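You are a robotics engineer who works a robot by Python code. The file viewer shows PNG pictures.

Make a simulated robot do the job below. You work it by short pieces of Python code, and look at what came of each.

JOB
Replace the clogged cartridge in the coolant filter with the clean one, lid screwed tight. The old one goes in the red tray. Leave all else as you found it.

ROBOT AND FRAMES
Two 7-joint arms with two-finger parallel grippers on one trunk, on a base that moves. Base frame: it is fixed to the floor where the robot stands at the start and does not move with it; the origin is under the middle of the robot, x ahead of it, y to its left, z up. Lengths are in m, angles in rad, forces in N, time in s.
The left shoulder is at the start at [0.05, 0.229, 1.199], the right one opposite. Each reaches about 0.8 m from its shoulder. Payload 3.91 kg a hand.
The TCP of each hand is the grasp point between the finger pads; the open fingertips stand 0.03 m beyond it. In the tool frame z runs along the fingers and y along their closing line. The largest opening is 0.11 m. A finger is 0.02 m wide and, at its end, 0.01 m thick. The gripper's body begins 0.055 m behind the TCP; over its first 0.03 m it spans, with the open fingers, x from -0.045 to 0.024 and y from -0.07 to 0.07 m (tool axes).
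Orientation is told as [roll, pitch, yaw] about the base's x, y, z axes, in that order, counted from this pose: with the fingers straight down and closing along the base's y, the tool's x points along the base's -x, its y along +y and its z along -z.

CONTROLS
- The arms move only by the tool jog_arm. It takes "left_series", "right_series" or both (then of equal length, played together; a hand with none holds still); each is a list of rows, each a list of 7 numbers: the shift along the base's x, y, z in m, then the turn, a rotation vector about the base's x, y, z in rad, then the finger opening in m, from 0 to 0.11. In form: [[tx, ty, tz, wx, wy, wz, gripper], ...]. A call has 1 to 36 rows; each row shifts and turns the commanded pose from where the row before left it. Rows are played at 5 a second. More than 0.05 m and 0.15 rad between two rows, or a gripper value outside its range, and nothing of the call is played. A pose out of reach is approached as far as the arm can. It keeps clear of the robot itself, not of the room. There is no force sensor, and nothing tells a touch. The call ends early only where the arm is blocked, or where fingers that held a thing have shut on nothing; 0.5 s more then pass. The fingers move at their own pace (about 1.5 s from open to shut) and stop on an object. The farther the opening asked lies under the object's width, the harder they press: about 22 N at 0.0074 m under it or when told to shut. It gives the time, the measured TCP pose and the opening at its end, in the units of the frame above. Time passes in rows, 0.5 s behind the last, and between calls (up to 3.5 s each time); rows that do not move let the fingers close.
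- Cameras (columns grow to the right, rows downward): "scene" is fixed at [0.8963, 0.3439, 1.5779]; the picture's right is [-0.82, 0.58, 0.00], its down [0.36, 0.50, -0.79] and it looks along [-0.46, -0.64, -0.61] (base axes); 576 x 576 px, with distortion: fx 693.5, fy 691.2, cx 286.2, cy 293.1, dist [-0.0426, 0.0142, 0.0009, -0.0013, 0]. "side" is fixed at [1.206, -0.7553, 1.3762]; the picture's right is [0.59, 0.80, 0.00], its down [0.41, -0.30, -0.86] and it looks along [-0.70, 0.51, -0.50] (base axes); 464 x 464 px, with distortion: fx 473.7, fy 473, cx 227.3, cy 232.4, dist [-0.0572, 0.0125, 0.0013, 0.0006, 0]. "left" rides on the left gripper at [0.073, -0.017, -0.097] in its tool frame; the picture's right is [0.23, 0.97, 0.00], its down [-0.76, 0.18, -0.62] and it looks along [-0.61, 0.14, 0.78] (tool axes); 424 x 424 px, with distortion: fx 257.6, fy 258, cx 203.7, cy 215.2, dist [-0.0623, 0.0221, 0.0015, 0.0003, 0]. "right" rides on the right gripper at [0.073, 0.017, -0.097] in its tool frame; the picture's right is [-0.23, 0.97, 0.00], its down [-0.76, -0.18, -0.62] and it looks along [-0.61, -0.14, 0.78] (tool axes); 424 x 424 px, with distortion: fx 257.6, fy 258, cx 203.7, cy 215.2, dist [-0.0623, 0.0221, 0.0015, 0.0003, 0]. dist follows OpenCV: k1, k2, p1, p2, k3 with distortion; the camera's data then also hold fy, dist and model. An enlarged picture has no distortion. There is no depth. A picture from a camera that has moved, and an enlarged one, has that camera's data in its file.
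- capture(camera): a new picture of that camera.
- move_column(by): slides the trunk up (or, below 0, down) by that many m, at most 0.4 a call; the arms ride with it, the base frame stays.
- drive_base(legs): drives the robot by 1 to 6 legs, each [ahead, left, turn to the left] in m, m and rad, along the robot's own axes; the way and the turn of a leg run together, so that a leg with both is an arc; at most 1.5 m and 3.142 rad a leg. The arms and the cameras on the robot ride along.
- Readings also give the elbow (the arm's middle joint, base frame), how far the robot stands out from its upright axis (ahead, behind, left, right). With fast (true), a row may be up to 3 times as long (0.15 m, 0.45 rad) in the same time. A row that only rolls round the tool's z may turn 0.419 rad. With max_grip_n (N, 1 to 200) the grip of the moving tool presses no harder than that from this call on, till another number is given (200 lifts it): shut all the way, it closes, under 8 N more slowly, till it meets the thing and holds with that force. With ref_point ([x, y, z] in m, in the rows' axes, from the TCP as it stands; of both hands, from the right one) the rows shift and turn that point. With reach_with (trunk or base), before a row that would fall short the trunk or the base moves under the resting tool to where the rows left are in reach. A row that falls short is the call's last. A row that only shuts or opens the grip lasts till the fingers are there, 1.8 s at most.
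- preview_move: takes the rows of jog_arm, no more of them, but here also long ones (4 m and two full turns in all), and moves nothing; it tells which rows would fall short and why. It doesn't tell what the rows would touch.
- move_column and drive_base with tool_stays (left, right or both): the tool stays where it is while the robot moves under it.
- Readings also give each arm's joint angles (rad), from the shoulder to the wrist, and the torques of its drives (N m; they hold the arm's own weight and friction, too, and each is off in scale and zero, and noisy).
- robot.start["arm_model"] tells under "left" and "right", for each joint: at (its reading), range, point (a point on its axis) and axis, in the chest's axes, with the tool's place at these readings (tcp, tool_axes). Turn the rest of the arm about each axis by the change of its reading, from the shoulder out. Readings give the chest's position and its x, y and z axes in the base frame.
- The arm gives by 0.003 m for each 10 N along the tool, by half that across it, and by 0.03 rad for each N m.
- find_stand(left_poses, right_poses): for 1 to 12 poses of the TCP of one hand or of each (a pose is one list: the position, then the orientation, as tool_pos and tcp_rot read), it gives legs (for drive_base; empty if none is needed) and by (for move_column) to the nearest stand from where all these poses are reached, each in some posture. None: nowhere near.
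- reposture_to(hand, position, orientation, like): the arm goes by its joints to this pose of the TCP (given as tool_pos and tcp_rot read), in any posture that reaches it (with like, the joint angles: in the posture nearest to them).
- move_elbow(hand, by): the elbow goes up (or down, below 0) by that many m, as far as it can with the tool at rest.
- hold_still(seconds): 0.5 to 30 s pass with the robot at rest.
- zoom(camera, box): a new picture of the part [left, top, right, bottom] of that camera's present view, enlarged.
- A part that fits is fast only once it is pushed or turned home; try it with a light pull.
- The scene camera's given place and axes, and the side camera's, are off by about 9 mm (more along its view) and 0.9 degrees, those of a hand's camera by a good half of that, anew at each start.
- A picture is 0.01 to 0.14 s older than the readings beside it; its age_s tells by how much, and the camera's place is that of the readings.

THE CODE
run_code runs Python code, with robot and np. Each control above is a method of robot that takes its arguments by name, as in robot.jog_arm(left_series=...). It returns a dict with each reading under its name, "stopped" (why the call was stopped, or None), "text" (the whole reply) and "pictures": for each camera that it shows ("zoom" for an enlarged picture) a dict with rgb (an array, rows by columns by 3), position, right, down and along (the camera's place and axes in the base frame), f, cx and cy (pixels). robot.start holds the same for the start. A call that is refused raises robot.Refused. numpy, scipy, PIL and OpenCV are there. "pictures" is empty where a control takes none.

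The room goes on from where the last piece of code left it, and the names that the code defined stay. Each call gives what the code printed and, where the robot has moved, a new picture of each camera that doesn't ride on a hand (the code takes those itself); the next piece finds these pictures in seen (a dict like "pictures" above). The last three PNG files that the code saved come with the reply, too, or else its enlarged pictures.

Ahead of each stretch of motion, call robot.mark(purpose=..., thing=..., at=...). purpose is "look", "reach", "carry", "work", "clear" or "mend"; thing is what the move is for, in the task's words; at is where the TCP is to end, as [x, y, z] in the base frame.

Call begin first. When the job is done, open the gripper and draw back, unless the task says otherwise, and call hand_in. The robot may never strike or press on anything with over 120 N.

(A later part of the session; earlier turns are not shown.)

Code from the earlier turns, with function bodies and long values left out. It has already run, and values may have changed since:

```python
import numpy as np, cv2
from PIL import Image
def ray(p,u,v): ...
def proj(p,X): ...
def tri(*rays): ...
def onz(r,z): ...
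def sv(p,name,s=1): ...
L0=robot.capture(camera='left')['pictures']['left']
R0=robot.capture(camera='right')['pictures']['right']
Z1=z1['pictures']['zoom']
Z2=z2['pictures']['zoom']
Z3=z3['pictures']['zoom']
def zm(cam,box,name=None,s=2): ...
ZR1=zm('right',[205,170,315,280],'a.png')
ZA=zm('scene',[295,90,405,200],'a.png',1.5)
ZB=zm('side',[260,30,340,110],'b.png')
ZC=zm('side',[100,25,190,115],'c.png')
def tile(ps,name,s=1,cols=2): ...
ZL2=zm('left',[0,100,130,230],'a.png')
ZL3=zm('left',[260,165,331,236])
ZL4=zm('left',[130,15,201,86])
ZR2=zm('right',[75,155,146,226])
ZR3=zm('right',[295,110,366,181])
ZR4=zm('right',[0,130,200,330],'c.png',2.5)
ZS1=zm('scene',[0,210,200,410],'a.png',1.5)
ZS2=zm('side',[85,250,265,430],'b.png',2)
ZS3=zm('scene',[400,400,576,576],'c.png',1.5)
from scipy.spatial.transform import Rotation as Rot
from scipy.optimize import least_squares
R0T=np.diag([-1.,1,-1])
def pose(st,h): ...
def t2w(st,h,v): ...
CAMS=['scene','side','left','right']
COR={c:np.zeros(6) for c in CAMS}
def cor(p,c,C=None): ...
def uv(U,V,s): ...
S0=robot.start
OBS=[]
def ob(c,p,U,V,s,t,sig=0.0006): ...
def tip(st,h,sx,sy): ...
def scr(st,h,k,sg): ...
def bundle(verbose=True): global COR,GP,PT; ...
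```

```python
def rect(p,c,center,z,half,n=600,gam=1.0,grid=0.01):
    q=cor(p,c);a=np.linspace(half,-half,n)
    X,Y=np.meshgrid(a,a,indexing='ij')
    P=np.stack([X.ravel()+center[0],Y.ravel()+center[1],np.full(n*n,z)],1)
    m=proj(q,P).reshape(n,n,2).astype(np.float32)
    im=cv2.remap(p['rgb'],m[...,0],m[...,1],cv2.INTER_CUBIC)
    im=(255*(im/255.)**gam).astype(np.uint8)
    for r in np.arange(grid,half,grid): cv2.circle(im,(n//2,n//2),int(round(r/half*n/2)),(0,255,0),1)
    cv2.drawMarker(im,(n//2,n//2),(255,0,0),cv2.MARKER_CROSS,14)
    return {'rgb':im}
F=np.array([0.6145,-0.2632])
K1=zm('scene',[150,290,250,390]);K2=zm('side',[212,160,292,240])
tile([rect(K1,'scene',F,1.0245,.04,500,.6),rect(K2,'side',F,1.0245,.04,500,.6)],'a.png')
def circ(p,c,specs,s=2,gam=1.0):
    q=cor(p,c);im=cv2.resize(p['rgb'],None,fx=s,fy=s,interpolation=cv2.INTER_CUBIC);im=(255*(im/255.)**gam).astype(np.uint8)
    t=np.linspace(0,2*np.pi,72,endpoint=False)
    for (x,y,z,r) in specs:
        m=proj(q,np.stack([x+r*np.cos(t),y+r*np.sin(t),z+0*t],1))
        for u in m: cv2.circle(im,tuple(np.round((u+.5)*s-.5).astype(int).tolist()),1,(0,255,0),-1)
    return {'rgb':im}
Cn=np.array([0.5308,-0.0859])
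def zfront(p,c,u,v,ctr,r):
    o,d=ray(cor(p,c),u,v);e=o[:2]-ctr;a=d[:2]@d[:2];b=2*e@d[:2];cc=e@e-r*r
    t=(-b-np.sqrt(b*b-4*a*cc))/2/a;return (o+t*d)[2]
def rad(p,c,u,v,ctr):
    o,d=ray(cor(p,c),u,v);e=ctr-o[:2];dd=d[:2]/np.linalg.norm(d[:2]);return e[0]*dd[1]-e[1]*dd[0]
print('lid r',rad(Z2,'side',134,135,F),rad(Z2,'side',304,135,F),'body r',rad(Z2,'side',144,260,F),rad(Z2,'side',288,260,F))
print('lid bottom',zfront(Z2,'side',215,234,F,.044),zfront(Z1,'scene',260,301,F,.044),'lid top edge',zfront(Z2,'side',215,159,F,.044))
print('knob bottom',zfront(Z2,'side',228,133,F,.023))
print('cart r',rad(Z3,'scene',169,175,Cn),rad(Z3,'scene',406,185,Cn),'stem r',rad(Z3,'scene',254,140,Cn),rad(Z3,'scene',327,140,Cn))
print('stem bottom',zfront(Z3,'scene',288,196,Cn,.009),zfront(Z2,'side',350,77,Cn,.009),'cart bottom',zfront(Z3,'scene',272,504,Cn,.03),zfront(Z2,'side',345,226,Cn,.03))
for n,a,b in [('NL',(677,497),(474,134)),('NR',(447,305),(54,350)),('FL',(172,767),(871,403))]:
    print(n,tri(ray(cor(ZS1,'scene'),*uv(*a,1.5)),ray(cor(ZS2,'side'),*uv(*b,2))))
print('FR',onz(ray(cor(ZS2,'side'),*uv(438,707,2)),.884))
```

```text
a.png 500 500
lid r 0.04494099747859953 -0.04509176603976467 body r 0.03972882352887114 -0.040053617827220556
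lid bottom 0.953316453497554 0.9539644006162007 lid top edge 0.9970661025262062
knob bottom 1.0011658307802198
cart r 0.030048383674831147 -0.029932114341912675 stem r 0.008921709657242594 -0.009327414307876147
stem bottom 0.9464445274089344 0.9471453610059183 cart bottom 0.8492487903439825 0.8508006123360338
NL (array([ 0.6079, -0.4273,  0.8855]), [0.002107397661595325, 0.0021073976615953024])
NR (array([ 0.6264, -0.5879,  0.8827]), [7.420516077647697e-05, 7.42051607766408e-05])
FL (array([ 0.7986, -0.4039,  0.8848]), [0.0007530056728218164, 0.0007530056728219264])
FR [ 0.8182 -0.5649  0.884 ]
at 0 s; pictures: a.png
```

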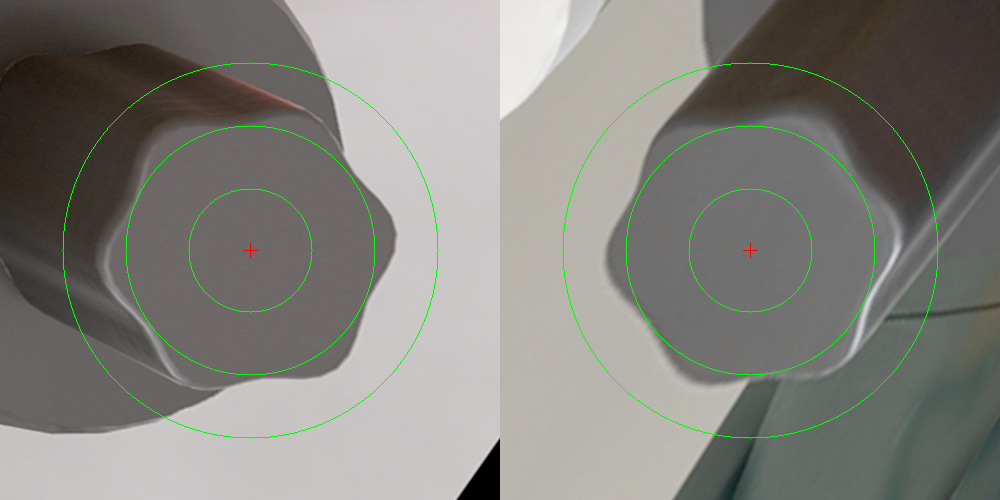

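```python
sc=cor(S0['pictures']['scene'],'scene');sd_=cor(S0['pictures']['side'],'side')
print('cabinet floor',onz(ray(sc,467,351),0),onz(ray(sc,395,404),0))
for z in(.9,1.0): print('cab top',onz(ray(sc,333,146),z),onz(ray(sc,199,82),z))
print('foot toe',onz(ray(sc,440,574),0.03))
o,d=ray(sc,440,478);print('knee',[o+d*(y-o[1])/d[1] for y in(-.1,-.15,-.2)])
l0=cor(L0,'left');r0=cor(R0,'right')
print('table leg foot',onz(ray(l0,180,31),0),onz(ray(r0,272,40),0),onz(ray(r0,127,97),0))
Lp=[[0.6145,-0.2632,0.995,0,0,0],[0.6145,-0.2632,1.08,0,0,0]]
Rp=[[0.6145,-0.2632,0.99,0,0,0],[0.6145,-0.2632,1.15,0,0,0],[0.5308,-0.0859,.98,0,0,0],[0.5308,-0.0859,1.15,0,0,0],[0.71,-0.496,.98,0,0,0],[0.71,-0.496,1.1,0,0,0]]
print(robot.find_stand(left_poses=Lp,right_poses=Rp)['text'])
print(robot.preview_move(left_series=[[0.09,-0.088,-0.05,0,0,-.5,.11],[0,0,-0.08,0,0,0,.11]]))
AM=S0['arm_model']
def fk(h,q):
    m=AM[h];R=np.eye(3);t=np.zeros(3);pts=[]
    for a,p,q0,qi in zip(m['axis'],m['point'],m['at'],q):
        a=np.array(a)/np.linalg.norm(a);p=np.array(p);pts.append(R@p+t)
        Ri=Rot.from_rotvec(a*(qi-q0)).as_matrix();t=R@(p-Ri@p)+t;R=R@Ri
    return R@np.array(m['tcp'])+t,R@np.array(m['tool_axes']).T,pts
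def ik(h,p,yaw,q0):
    Rt=Rot.from_euler('z',yaw).as_matrix()@R0T
    def f(q):
        P,R,_=fk(h,q);return np.r_[(P-p)*100,Rot.from_matrix(R@Rt.T).as_rotvec()*30,(q-q0)*.1]
    rg=np.array(AM[h]['range']);s=least_squares(f,q0,bounds=(rg[:,0],rg[:,1]));return s.x,np.linalg.norm(s.fun[:6])
ch=np.array([.12,-.22,1.199])
for h,ps in(('left',Lp),('right',Rp)):
    for p in ps:
        q,e=ik(h,np.array(p[:3])-ch,0,np.array(AM[h]['at']));print(h,p[:3],q,round(e,3),fk(h,q)[2][3]+ch)
```

```text
cabinet floor [-0.5609 -0.705   0.    ] [-0.2031 -0.6647  0.    ]
cab top [ 0.0255 -0.7358  0.9   ] [ 0.0795 -1.237   0.9   ]
cab top [ 0.1548 -0.5761  1.    ] [ 0.2008 -1.0033  1.    ]
foot toe [ 0.0994 -0.1691  0.03  ]
knee [array([ 0.2789, -0.1   ,  0.6156]), array([ 0.2092, -0.15  ,  0.5078]), array([ 0.1395, -0.2   ,  0.4   ])]
table leg foot [ 0.4133 -0.0523  0.    ] [ 0.4229 -0.0401  0.    ] [ 0.4922 -0.7071  0.    ]
legs: None
by: None
{'stopped': None, 'text': 'every row is in reach', 'every row is in reach': '', 'pictures': {}}
left [0.6145, -0.2632, 0.995] [ 1.5774  0.0534 -1.6283  1.2294 -1.5454  1.5193 -1.9664] 0.001 [0.4806 0.0056 1.2   ]
left [0.6145, -0.2632, 1.08] [ 1.7123  0.0453 -1.545   1.2    -1.4503  1.6517 -1.98  ] 0.001 [0.4774 0.0031 1.2434]
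Traceback (most recent call last):
  File "code9", line 28, in <module>
    q,e=ik(h,np.array(p[:3])-ch,0,np.array(AM[h]['at']));print(h,p[:3],q,round(e,3),fk(h,q)[2][3]+ch)
        ~~^^^^^^^^^^^^^^^^^^^^^^^^^^^^^^^^^^^^^^^^^^^^^^
  File "code9", line 24, in ik
    rg=np.array(AM[h]['range']);s=least_squares(f,q0,bounds=(rg[:,0],rg[:,1]));return s.x,np.linalg.norm(s.fun[:6])
                                  ~~~~~~~~~~~~~^^^^^^^^^^^^^^^^^^^^^^^^^^^^^^^
ValueError: Initial guess is outside of provided bounds
at 0 s; pictures: scene, side
```

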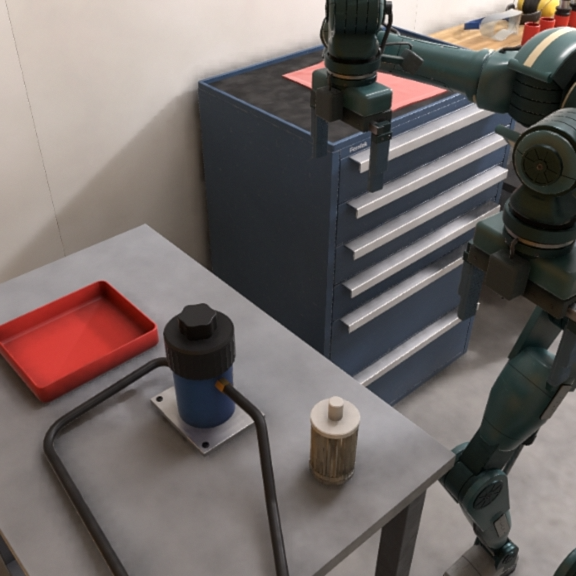

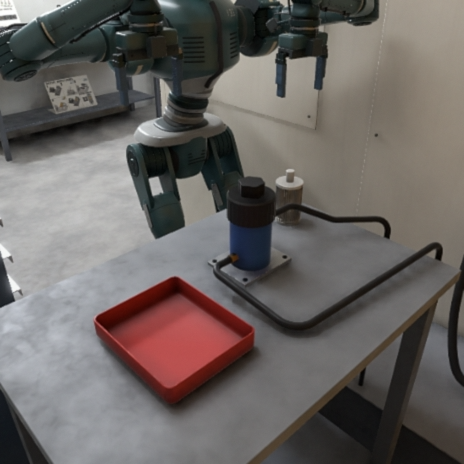

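```python
def ik(h,p,yaw,q0):
    Rt=Rot.from_euler('z',yaw).as_matrix()@R0T
    rg=np.array(AM[h]['range']);q0=np.clip(q0,rg[:,0]+.01,rg[:,1]-.01)
    def f(q):
        P,R,_=fk(h,q);return np.r_[(P-p)*100,Rot.from_matrix(R@Rt.T).as_rotvec()*30,(q-q0)*.1]
    s=least_squares(f,q0,bounds=(rg[:,0],rg[:,1]));return s.x,np.linalg.norm(s.fun[:6])
for p in Rp:
    q,e=ik('right',np.array(p[:3])-ch,0,np.array(AM['right']['at']));print(p[:3],q,round(e,3),fk('right',q)[2][3]+ch)
print('L',robot.find_stand(left_poses=Lp)['text'])
print('R',robot.find_stand(right_poses=Rp)['text'])
print('R tray',robot.find_stand(right_poses=Rp[4:])['text'])
print('R filt',robot.find_stand(right_poses=Rp[:4])['text'])
print('L+tray',robot.find_stand(left_poses=Lp,right_poses=Rp[4:])['text'])
Lq=Lp+[[.52,.17,1.1,0,0,0]]*6;Rq=[[.47,-.53,1.15,0,0,0]]*2+Rp
print('all',robot.find_stand(left_poses=Lq,right_poses=Rq)['text'])
```

```text
[0.6145, -0.2632, 0.99] [ 1.4048  0.3082 -1.3967  1.4555 -1.7429  1.6735 -2.017 ] 0.001 [ 0.4678 -0.5243  1.1526]
[0.6145, -0.2632, 1.15] [ 1.6932  0.2562 -1.2891  1.3461 -1.521   1.901  -2.0265] 0.001 [ 0.4718 -0.509   1.2417]
[0.5308, -0.0859, 0.98] [ 1.4075 -0.161  -1.4712  1.2832 -1.7614  1.6442 -1.7125] 0.001 [ 0.4691 -0.3796  1.1517]
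[0.5308, -0.0859, 1.15] [ 1.7564 -0.2024 -1.3184  1.1686 -1.4832  1.8374 -1.7358] 0.001 [ 0.4637 -0.3677  1.2592]
[0.71, -0.496, 0.98] [ 1.4162  0.6127 -1.3724  1.0873 -1.7333  1.6078 -2.6825] 0.001 [ 0.4324 -0.6112  1.1621]
[0.71, -0.496, 1.1] [ 1.6215  0.5839 -1.3318  1.0377 -1.6716  1.8218 -2.6954] 0.001 [ 0.4388 -0.6037  1.2174]
L legs: [[0.15, -0.3, 0.0]]
by: 0.0
R legs: [[0.075, -0.225, 0.0], [0.0, 0.0, 0.524]]
by: 0.0
R tray legs: [[0.15, -0.3, 0.0], [0.0, 0.0, 0.262]]
by: 0.0
R filt legs: [[0.075, 0.0, 0.0], [0.0, 0.0, 0.262]]
by: 0.0
L+tray legs: [[0.15, -0.3, 0.0]]
by: 0.0
all legs: None
by: None
at 0 s; pictures: scene, side
```

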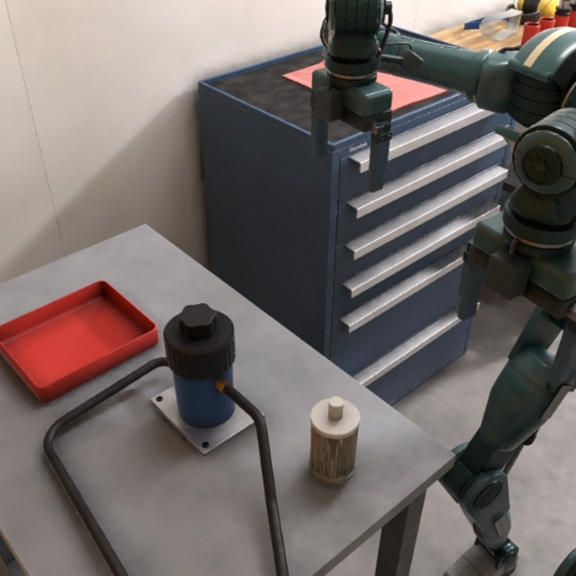

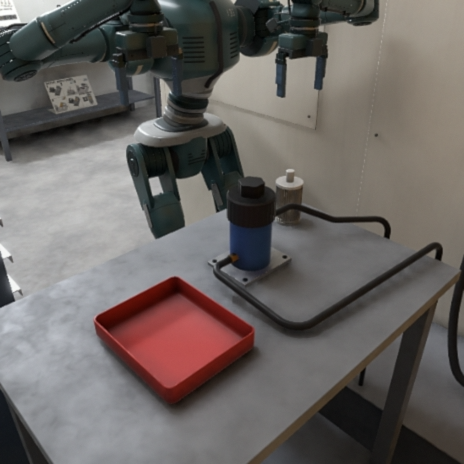

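```python
def test_stand(bx,by,th,dz=0,show=True):
    Rz=Rot.from_euler('z',-th).as_matrix()
    T=lambda P:Rz@(np.array(P[:3])-[bx,by,dz])
    l=np.array(S0['left_tool_pos']);r=np.array(S0['right_tool_pos'])
    park=np.array([.40,.37,1.10])
    Ls=[T([*F,1.08]),T([*F,.995]),T([*F,1.08]),park];Rs=[r]*4
    Rw=[[*F,1.08],[*F,.99],[*F,1.15],[.70,-.49,1.12],[.70,-.49,.98],[.68,-.47,1.07],[*Cn,1.07],[*Cn,.98],[*Cn,1.13],[*F,1.15]]
    Rs+=[T(p) for p in Rw];Ls+=[park]*len(Rw)
    mk=lambda s,p0:[[*d,0,0,0,.06] for d in np.diff(np.vstack([p0]+s),axis=0).tolist()]
    t=robot.preview_move(left_series=mk(Ls,l),right_series=mk(Rs,r))['text']
    print((bx,by,th,dz),t[:600])
for b in[(.12,-.22,0),(.15,-.22,0),(.15,-.26,.11),(.12,-.26,.11),(.15,-.30,.11),(.15,-.30,.2)]:
    test_stand(*b)
```

```text
(0.12, -0.22, 0, 0) every row is in reach
(0.15, -0.22, 0, 0) every row is in reach
(0.15, -0.26, 0.11, 0) every row is in reach
(0.12, -0.26, 0.11, 0) every row is in reach
(0.15, -0.3, 0.11, 0) every row is in reach
(0.15, -0.3, 0.2, 0) every row is in reach
at 0 s; pictures: scene, side
```

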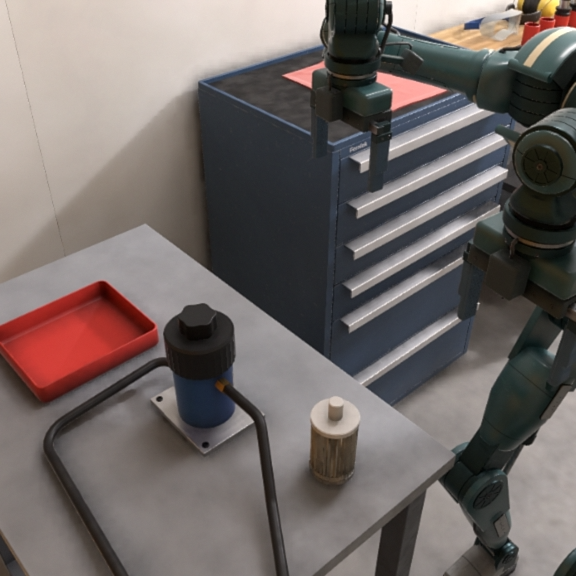

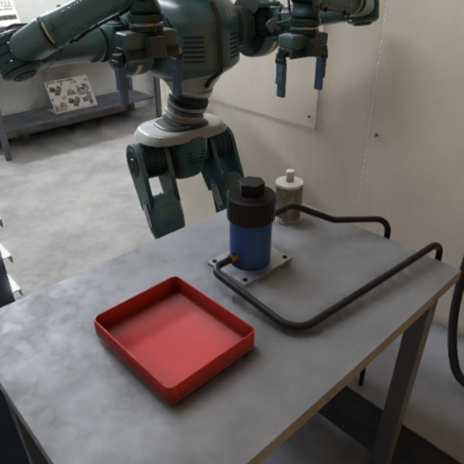

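```python
robot.mark(purpose='reach',thing='lid of the coolant filter',at=[0.535,-0.185,1.125])
st=robot.drive_base(legs=[[0.12,-0.23,0.0]]);print(st['text'])
S1=st
L1=robot.capture(camera='left')['pictures']['left'];R1=robot.capture(camera='right')['pictures']['right']
sv(L1,'l.png',2);sv(R1,'r.png',2)
```

```text
t: 2.9
left_tool_pos: [0.5351, -0.1858, 1.1248]
left_tcp_rot: [-0.001, 0.001, 0.005]
left_width: 0.11
left_joint angles: [1.784, 0.396, -1.457, 1.738, -1.34, 1.728, -1.77]
left_joint torques: [9.85, 0.15, 5.57, -1.42, 0.05, 0.03, 0.03]
left_elbow: [0.4564, 0.0997, 1.262]
right_tool_pos: [0.471, -0.538, 1.1522]
right_tcp_rot: [0.002, 0.001, 0.002]
right_width: 0.1101
right_joint angles: [1.578, 1.22, -1.063, 2.094, -1.293, 2.011, -2.203]
right_joint torques: [8.27, 0.07, 5.64, -1.42, -0.01, -0.03, -0.07]
right_elbow: [0.2966, -0.7465, 1.2106]
trunk travel left (down, up): [-0.419, 0.084]
robot x, y, heading: [0.1221, -0.2314, 0.005]
stands out: [0.459, 0.295, 0.387, 0.583]
chest position: [0.1206, -0.2317, 1.1986]
chest axes: [[1.0, 0.0046, 0.0], [-0.0046, 1.0, 0.0002], [0.0, -0.0002, 1.0]]
at 3 s; pictures: scene, side, l.png, r.png
```

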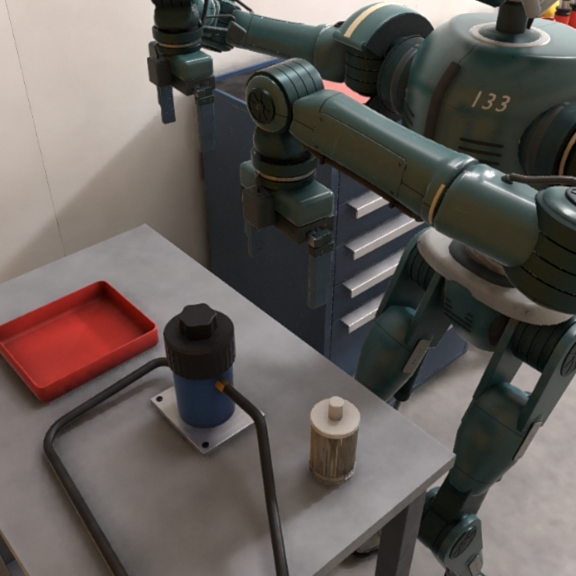

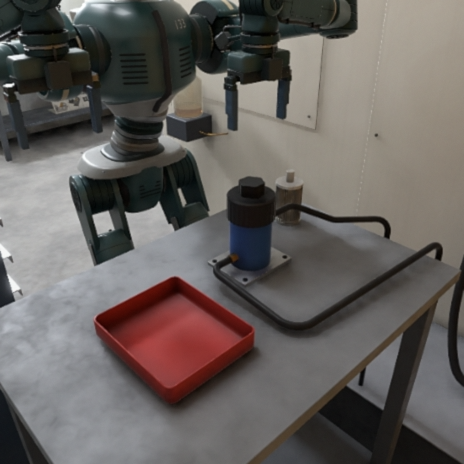

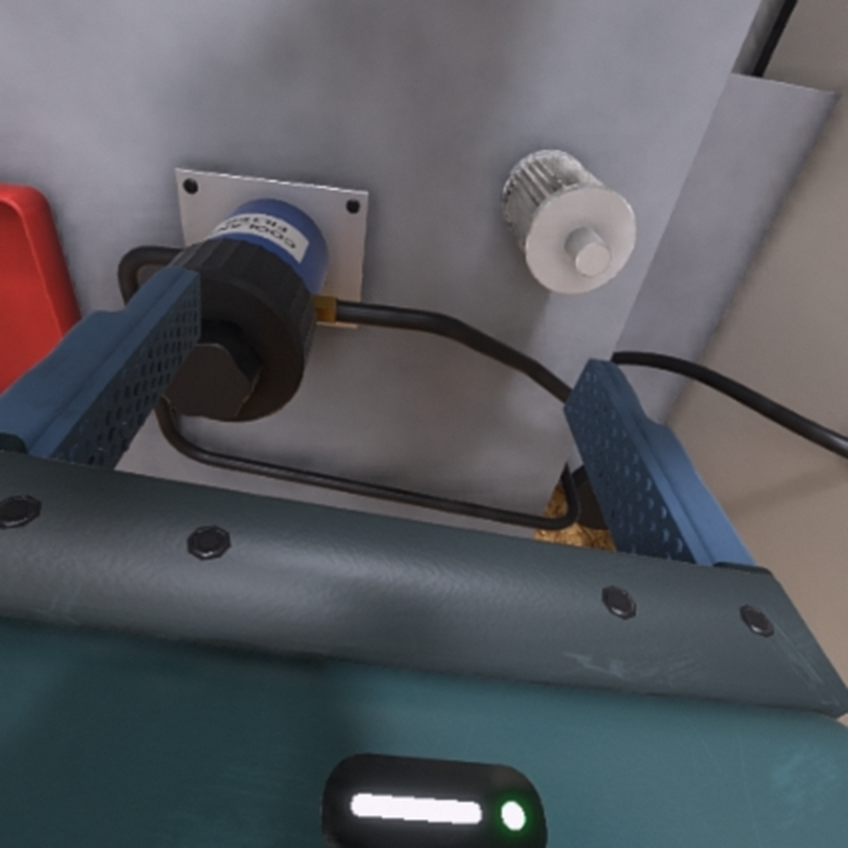

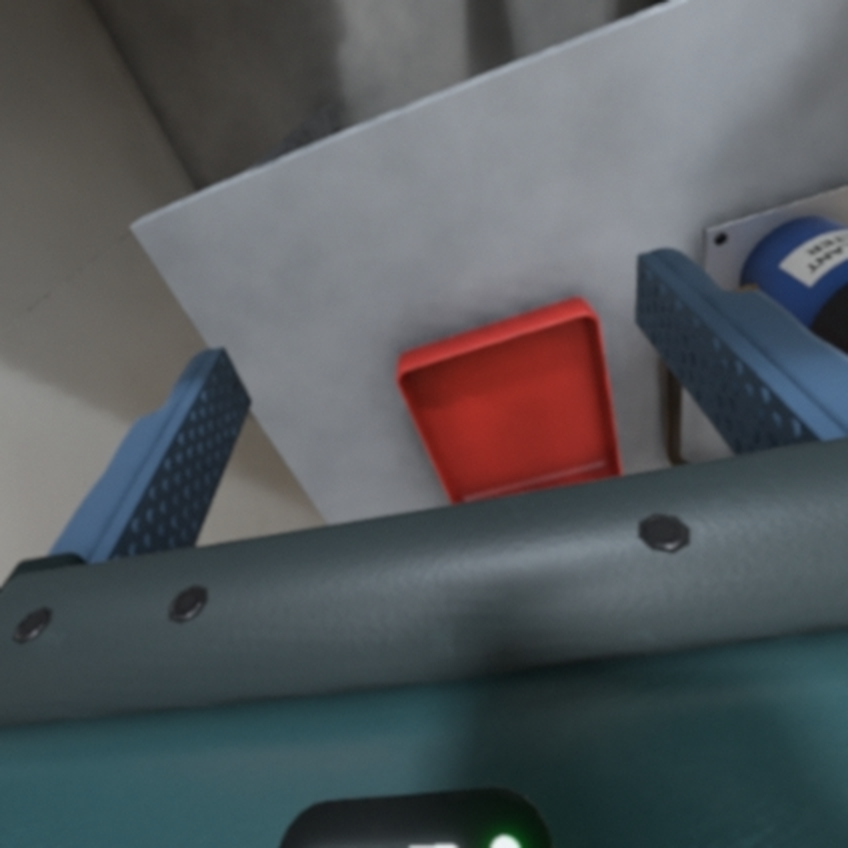

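```python
A1=zm('left',[75,70,195,190],'a.png');A2=zm('left',[245,70,325,150]);A3=zm('right',[335,80,415,160]);A4=zm('right',[30,75,110,155])
tile([A2,A3,A4],'b.png')
A5=zm('scene',[235,195,350,310]);A6=zm('side',[215,50,300,135])
tile([A5,A6],'c.png',1.5)
for n in['bNR','bNL','pNR','pNL','pFL']: print(n,(proj(cor(A1,'left'),PT[n])+.5)*2-.5)
print(proj(cor(A2,'left'),PT['stem']),proj(cor(A3,'right'),PT['bNR'])+[424,0],proj(cor(A3,'right'),PT['pNR'])+[424,0],proj(cor(A4,'right'),PT['tNR'])+[0,424])
for c,p,off in(('scene',A5,0),('side',A6,864)):
    for sx in(-1,1):
        for sy in(-1,1): print(c,sx,sy,(proj(cor(p,c),t2w(S1,'left',[sx*GP[0],sy*(.055+GP[1]),GP[2]]))+.5)*1.5-.5+[off,0])
    for k in(0,1):
        for sy in(-1,1): print(c,'scr',k,sy,(proj(cor(p,c),t2w(S1,'left',[GP[3],sy*GP[4+k],GP[6]]))+.5)*1.5-.5+[off,0])
```

```text
b.png 424 424
c.png 864 864
bNR [[157.1541 163.4928]]
bNL [[725.699  240.5986]]
pNR [[100.8816 100.8985]]
pNL [[778.864  194.4131]]
pFL [[743.8736 668.3762]]
[[279.5507 312.138 ]] [[551.3377 216.9588]] [[514.1775 196.4151]] [[191.133  636.1989]]
scene -1 -1 [[123.7167 474.7605]]
scene -1 1 [[534.3716 830.2791]]
scene 1 -1 [[224.3761 434.6208]]
scene 1 1 [[639.7036 782.3624]]
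scene scr 0 -1 [[62.9037 13.0907]]
scene scr 0 1 [[424.5062 291.8281]]
scene scr 1 -1 [[139.772   72.3439]]
scene scr 1 1 [[337.4351 224.7103]]
side -1 -1 [[1050.6915  661.506 ]]
side -1 1 [[1411.8739  571.4399]]
side 1 -1 [[998.5813 639.8171]]
side 1 1 [[1357.7891  552.3807]]
side scr 0 -1 [[1128.1025  240.4489]]
side scr 0 1 [[1443.4341  184.0436]]
side scr 1 -1 [[1202.6773  227.1092]]
side scr 1 1 [[1375.1453  196.2589]]
at 3 s; pictures: a.png, b.png, c.png
```

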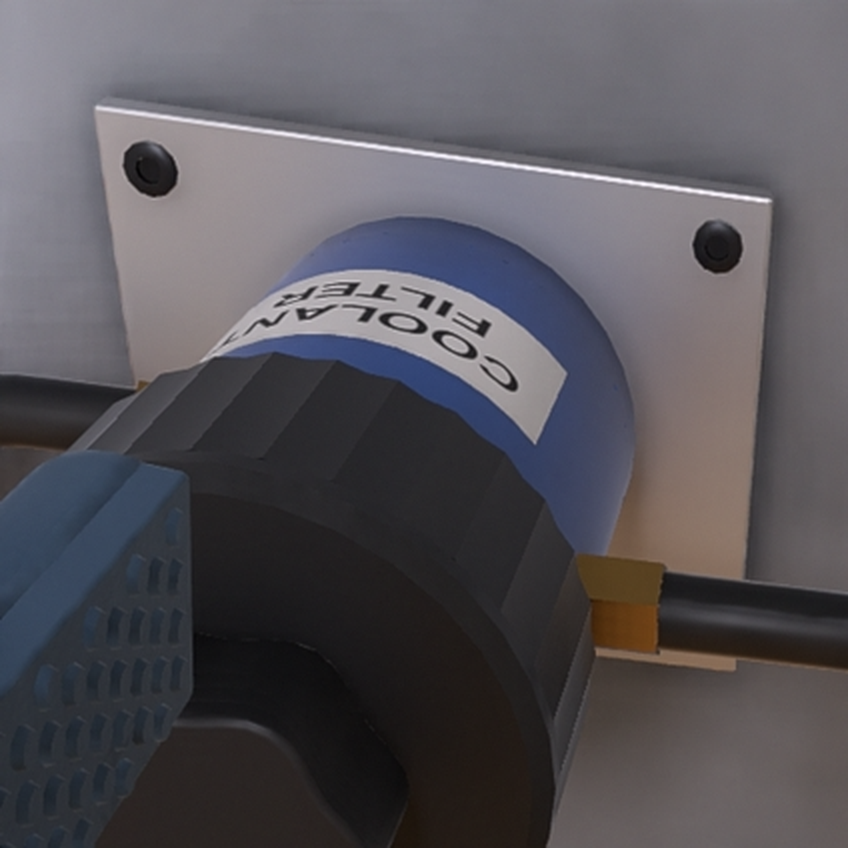

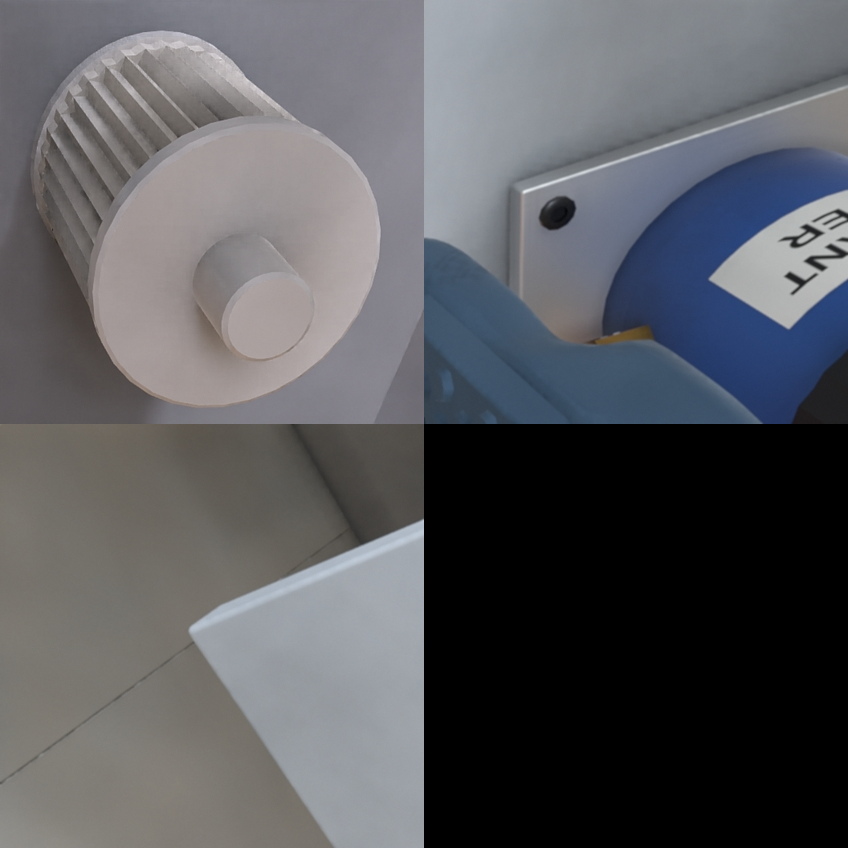

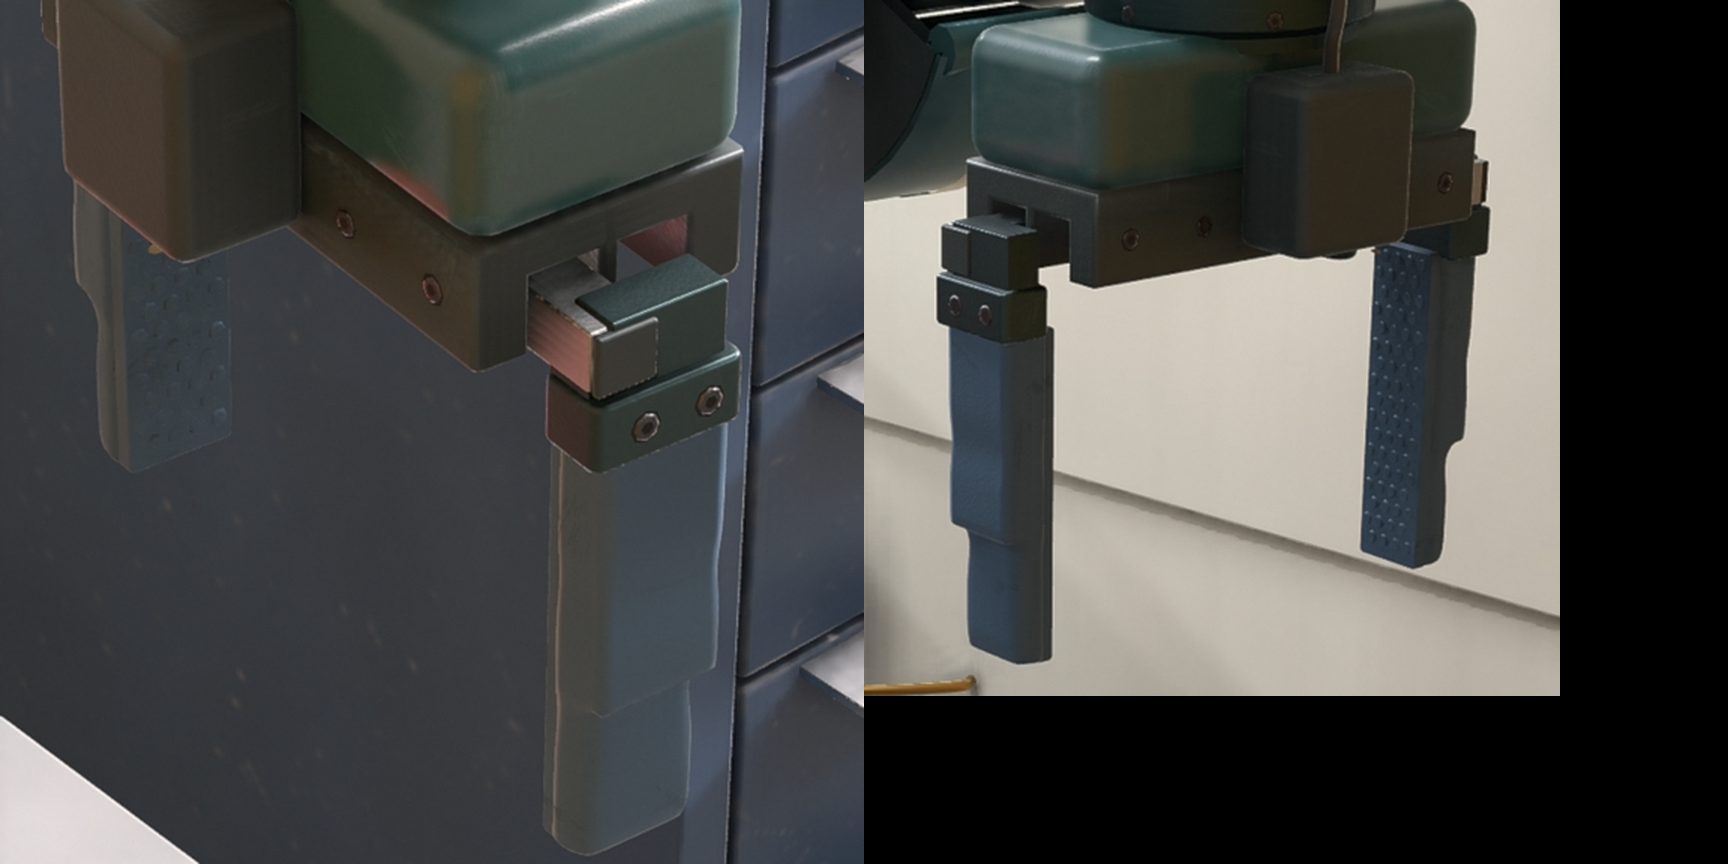

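```python
for n,u in dict(bNR=(149,170),bNL=(718,247),pNR=(94,106),pNL=(772,201),pFL=(735,671)).items(): ob('left',A1,*u,2,n,.0009)
ob('left',A2,270,316,1,'stem');ob('right',A3,558-424,213,1,'bNR',.0009);ob('right',A3,522-424,192,1,'pNR',.0009);ob('right',A4,189,632-424,1,'tNR',.002)
ob('scene',A5,132,473,1.5,tip(S1,'left',-1,-1));ob('scene',A5,232,433,1.5,tip(S1,'left',1,-1));ob('scene',A5,543,828,1.5,tip(S1,'left',-1,1))
ob('scene',A5,432,290,1.5,scr(S1,'left',0,1));ob('scene',A5,345,223,1.5,scr(S1,'left',1,1))
ob('side',A6,1052-864,660,1.5,tip(S1,'left',-1,-1));ob('side',A6,1413-864,569,1.5,tip(S1,'left',-1,1));ob('side',A6,1360-864,550,1.5,tip(S1,'left',1,1))
ob('side',A6,1130-864,239,1.5,scr(S1,'left',0,-1));ob('side',A6,1204-864,226,1.5,scr(S1,'left',1,-1));ob('side',A6,1445-864,182,1.5,scr(S1,'left',0,1))
bundle()
F=np.mean([PT[n][:2] for n in['bFL','bFR','bNL','bNR','pFL','pFR','pNL','pNR','knob','knob','knob']],0);Cn=PT['stem'][:2].copy();print(F,Cn)
from scipy.interpolate import PchipInterpolator,CubicSpline
CMD={h:dict(p=np.array(S1[h+'_tool_pos']),yaw=0.004,g=0.11) for h in('left','right')}
def path(h,way,n,ease=True):
    """way: list of (x,y,z,yaw,g); smooth path from the commanded pose, n rows"""
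    c=CMD[h];W=np.array([[*c['p'],c['yaw'],c['g']]]+[list(w) for w in way],float)
    d=np.linalg.norm(np.diff(W[:,:3],axis=0),axis=1)+1e-6+0.05*np.abs(np.diff(W[:,3]))
    s=np.r_[0,np.cumsum(d)];s/=s[-1]
    t=np.linspace(0,1,n+1);t=0.35*t+0.65*(3*t**2-2*t**3) if ease else t
    return PchipInterpolator(s,W)(t)
def rows(P):
    D=np.diff(P,axis=0);return [[float(d[0]),float(d[1]),float(d[2]),0.,0.,float(d[3]),float(np.clip(g,0,.11))] for d,g in zip(D,P[1:,4])]
def cat(*Ps): return np.vstack([Ps[0]]+[p[1:] for p in Ps[1:]])
def play(left=None,right=None,preview=False,**kw):
    global st
    a={};Ps={h:P for h,P in(('left',left),('right',right)) if P is not None}
    n=max(len(P) for P in Ps.values())
    for h,P in Ps.items():
        P=np.vstack([P]+[P[-1:]]*(n-len(P)));a[h+'_series']=rows(P)
    if preview:
        for h,P in Ps.items(): D=np.diff(P,axis=0);print(h,'max step',np.linalg.norm(D[:,:3],axis=1).max(),np.abs(D[:,3]).max())
        print(robot.preview_move(**a)['text']);return
    st=robot.jog_arm(**a,**kw)
    for h,P in Ps.items():
        CMD[h]=dict(p=P[-1,:3].copy(),yaw=P[-1,3],g=P[-1,4])
        print(h,'cmd',P[-1],'\n  pos',st[h+'_tool_pos'],'rot',st[h+'_tcp_rot'],'w',st[h+'_width'],'\n  q',st[h+'_joint angles'],'\n  tau',st[h+'_joint torques'])
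    print('t',st['t'],'stopped',st['stopped'],'chest',st['chest position'])
    return st
P=path('left',[(*F,1.055,-0.75,.11)],8);play(left=P,preview=True)
d=(P[-1]-P[0])
for turn in(5.0,5.5): print(robot.preview_move(left_series=[[*d[:3],0,0,d[3],.11],[0,0,-.06,0,0,0,.11],[0,0,0,0,0,turn/2,.11],[0,0,0,0,0,turn/2,.11]])['text'])
```

```text
cost 22.07654330569636 g [ 0.0098  0.0008  0.03   -0.0232  0.0461  0.0253 -0.0643]
scene [-0.0059  0.0051 -0.0024 -0.0002 -0.0067  0.0002]
side [-0.0025  0.0054 -0.0013 -0.0034  0.0035  0.0075]
left [ 0.0041  0.0025 -0.0019 -0.0026 -0.0005 -0.0062]
right [-0.0045  0.0033  0.0045 -0.0042 -0.0033  0.0066]
bFL [ 0.6509 -0.2053  0.8594] [0.0008 0.0007 0.0009]
bFR [ 0.663  -0.3146  0.8594] [0.0007 0.0007 0.0009]
bNL [ 0.5669 -0.2143  0.8593] [0.0008 0.0007 0.0009]
bNR [ 0.5789 -0.3234  0.8595] [0.0008 0.0006 0.0008]
knob [ 0.6147 -0.2641  1.0244] [0.0007 0.0007 0.0008]
pFL [ 0.6594 -0.1945  0.8573] [0.0007 0.0007 0.0008]
pFR [ 0.6741 -0.3231  0.8573] [0.0009 0.0007 0.0009]
pNL [ 0.5567 -0.2058  0.8573] [0.0007 0.0006 0.0008]
pNR [ 0.5707 -0.3342  0.8574] [0.0008 0.0006 0.0008]
stem [ 0.5318 -0.0872  0.9709] [0.0005 0.0006 0.0008]
tNL [ 0.3859 -0.0079  0.8484] [0.0015 0.0015 0.0024]
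tNR [ 0.4691 -0.7624  0.8489] [0.0014 0.0026 0.0024]
('scene', 'pFR', array([-0.7, -0.3]))
('left', 'pNL', array([-0.5,  0.8]))
('scene', 'tNR', array([-1. ,  0.4]))
('right', 'tNR', array([ 0.4, -1.9]))
('scene', 'tNL', array([ 1.3, -0.5]))
('left', 'tNL', array([-0.6,  0.8]))
('left', 'bNR', array([ 0.9, -0.7]))
('left', 'pNR', array([ 0.7, -0.5]))
('left', 'pFL', array([0.7, 0. ]))
('right', 'bNR', array([-1.5,  0.8]))
('right', 'pNR', array([-1.8,  0.8]))
[ 0.615  -0.2643] [ 0.5318 -0.0872]
left max step 0.021523722892428838 0.122966796875
every row is in reach
every row is in reach
every row is in reach
at 3 s; pictures: scene, side
```

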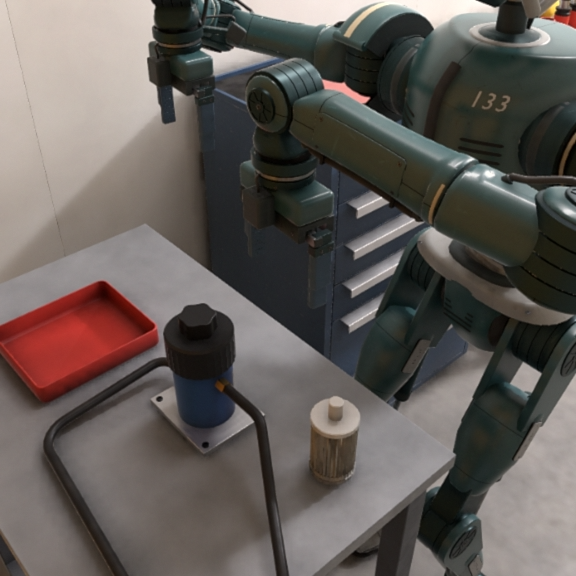

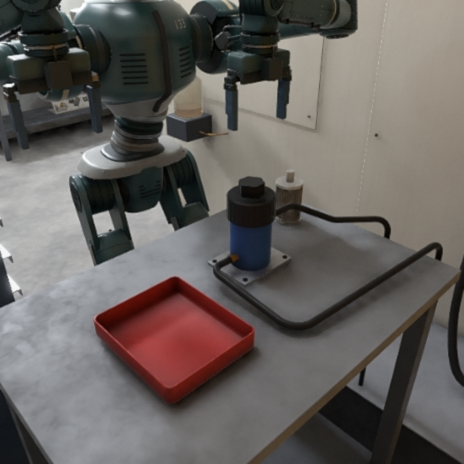

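```python
Y0=-0.50;ZL=0.997
robot.mark(purpose='reach',thing='lid of the coolant filter',at=[*map(float,F),ZL])
P=path('left',[(0.597,-0.247,1.09,-0.36,.11),(*F,1.045,Y0,.11),(*F,ZL,Y0,.11)],12)
play(left=P)
def look(h,name='h.png',s=2):
    p=robot.capture(camera=h)['pictures'][h];sv(p,name,s);return p
L2=look('left')
B1=zm('scene',[130,255,280,405]);B2=zm('side',[200,140,305,245])
sv(circ(L2,'left',[(*F,.997,.0445),(*F,1.0244,.023)],2,.7),'h.png')
tile([B1,B2],'b.png',1.4)
```

```text
left cmd [ 0.615  -0.2643  0.997  -0.5     0.11  ] 
  pos [0.6143, -0.2652, 0.998] rot [-0.003, -0.003, -0.5] w 0.11 
  q [1.56, 0.084, -1.592, 1.262, -1.573, 1.541, -2.468] 
  tau [10.93, 0.1, 5.13, 0.69, -0.05, -0.1, 0.04]
t 5.7 stopped None chest [0.1207, -0.2317, 1.1986]
b.png 806 806
at 6 s; pictures: scene, side, h.png, b.png
```

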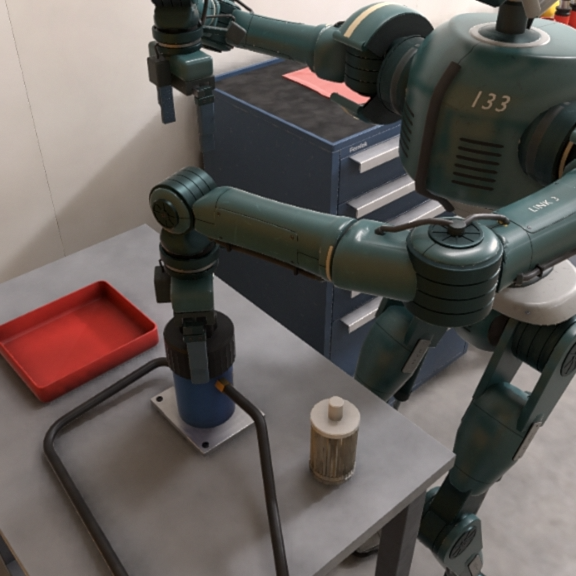

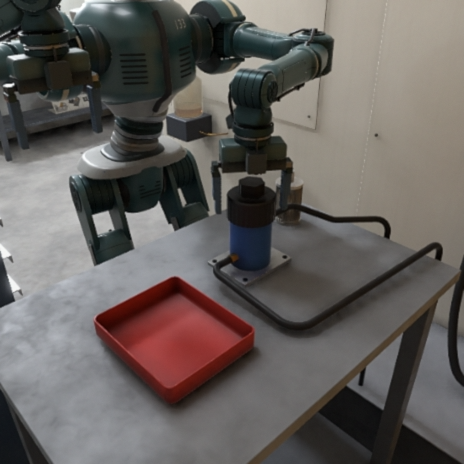

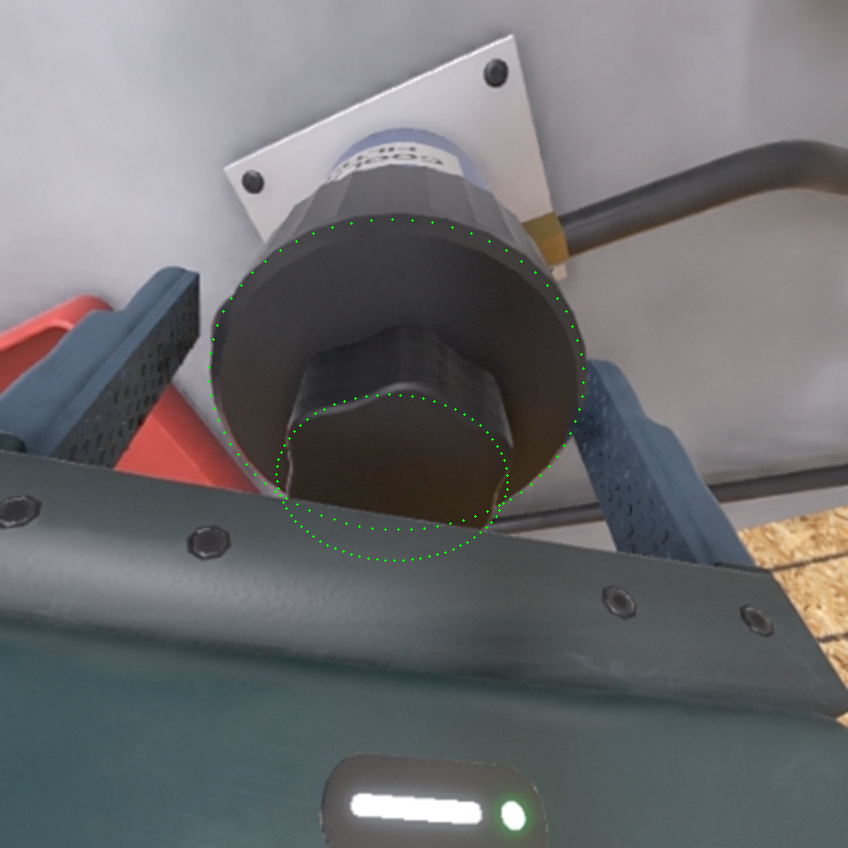

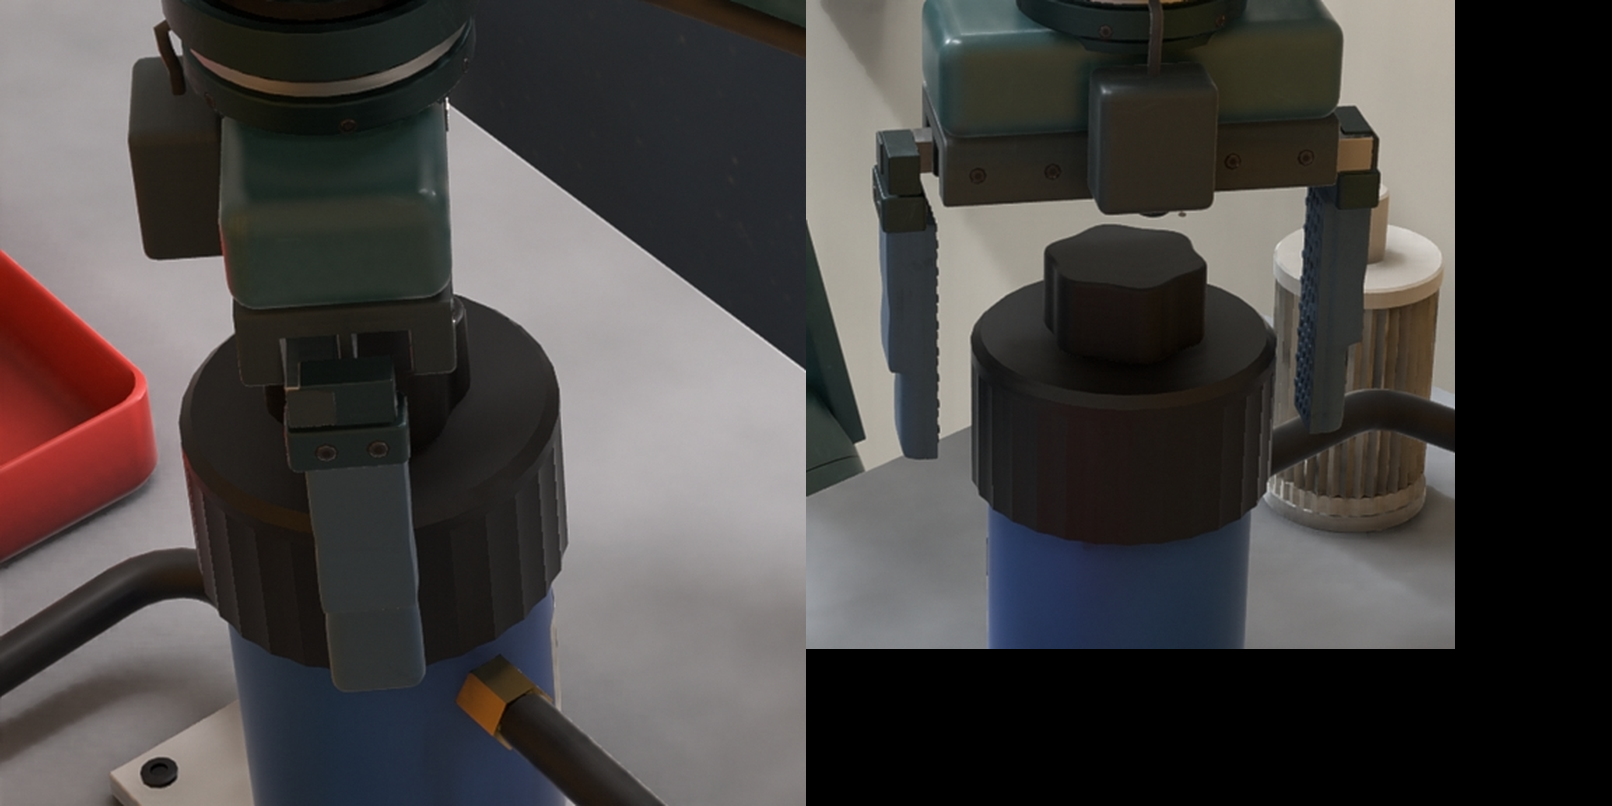

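```python
def cur(h): c=CMD[h];return np.array([*c['p'],c['yaw'],c['g']])
def lin(h,tgt,n,start=None):
    a=cur(h) if start is None else np.array(start);return np.linspace(a,np.array(tgt,float),n+1)
robot.mark(purpose='reach',thing='lid of the coolant filter',at=[*map(float,F),ZL])
FL=F+[0.0006,0.0007]
play(left=np.array([cur('left'),[*FL,ZL,Y0,.10],[*FL,ZL,Y0,0.0]]))
SG=st;L3=look('left')
robot.mark(purpose='work',thing='lid of the coolant filter',at=[*map(float,F),ZL])
ys=Y0+np.cumsum([0,.06,.1,.15,.2,.25,.27,.27,.2])
play(left=np.array([[*FL,ZL,y,0] for y in ys]))
L4=look('left');tile([L3,L4],'h.png',1.8)
B3=zm('side',[200,140,305,245]);tile([B2,B3],'b.png',1.7)
```

```text
left cmd [ 0.6156 -0.2636  0.997  -0.5     0.    ] 
  pos [0.6151, -0.2639, 0.997] rot [-0.005, -0.003, -0.5] w 0.0885 
  q [1.56, 0.086, -1.592, 1.262, -1.573, 1.541, -2.47] 
  tau [11.34, -0.71, 4.86, 0.64, -0.22, 0.23, 0.13]
t 7.1 stopped None chest [0.1207, -0.2317, 1.1986]
left cmd [ 0.6156 -0.2636  0.997   1.      0.    ] 
  pos [0.6151, -0.2627, 0.9985] rot [-0.006, 0.002, 1.005] w 0.0885 
  q [1.56, 0.089, -1.59, 1.267, -1.578, 1.545, -0.963] 
  tau [10.55, -0.84, 4.66, 1.39, 0.14, -0.16, 0.09]
t 9.1 stopped None chest [0.1206, -0.2316, 1.1986]
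h.png 763 763
b.png 788 788
at 9 s; pictures: scene, side, h.png, b.png
```

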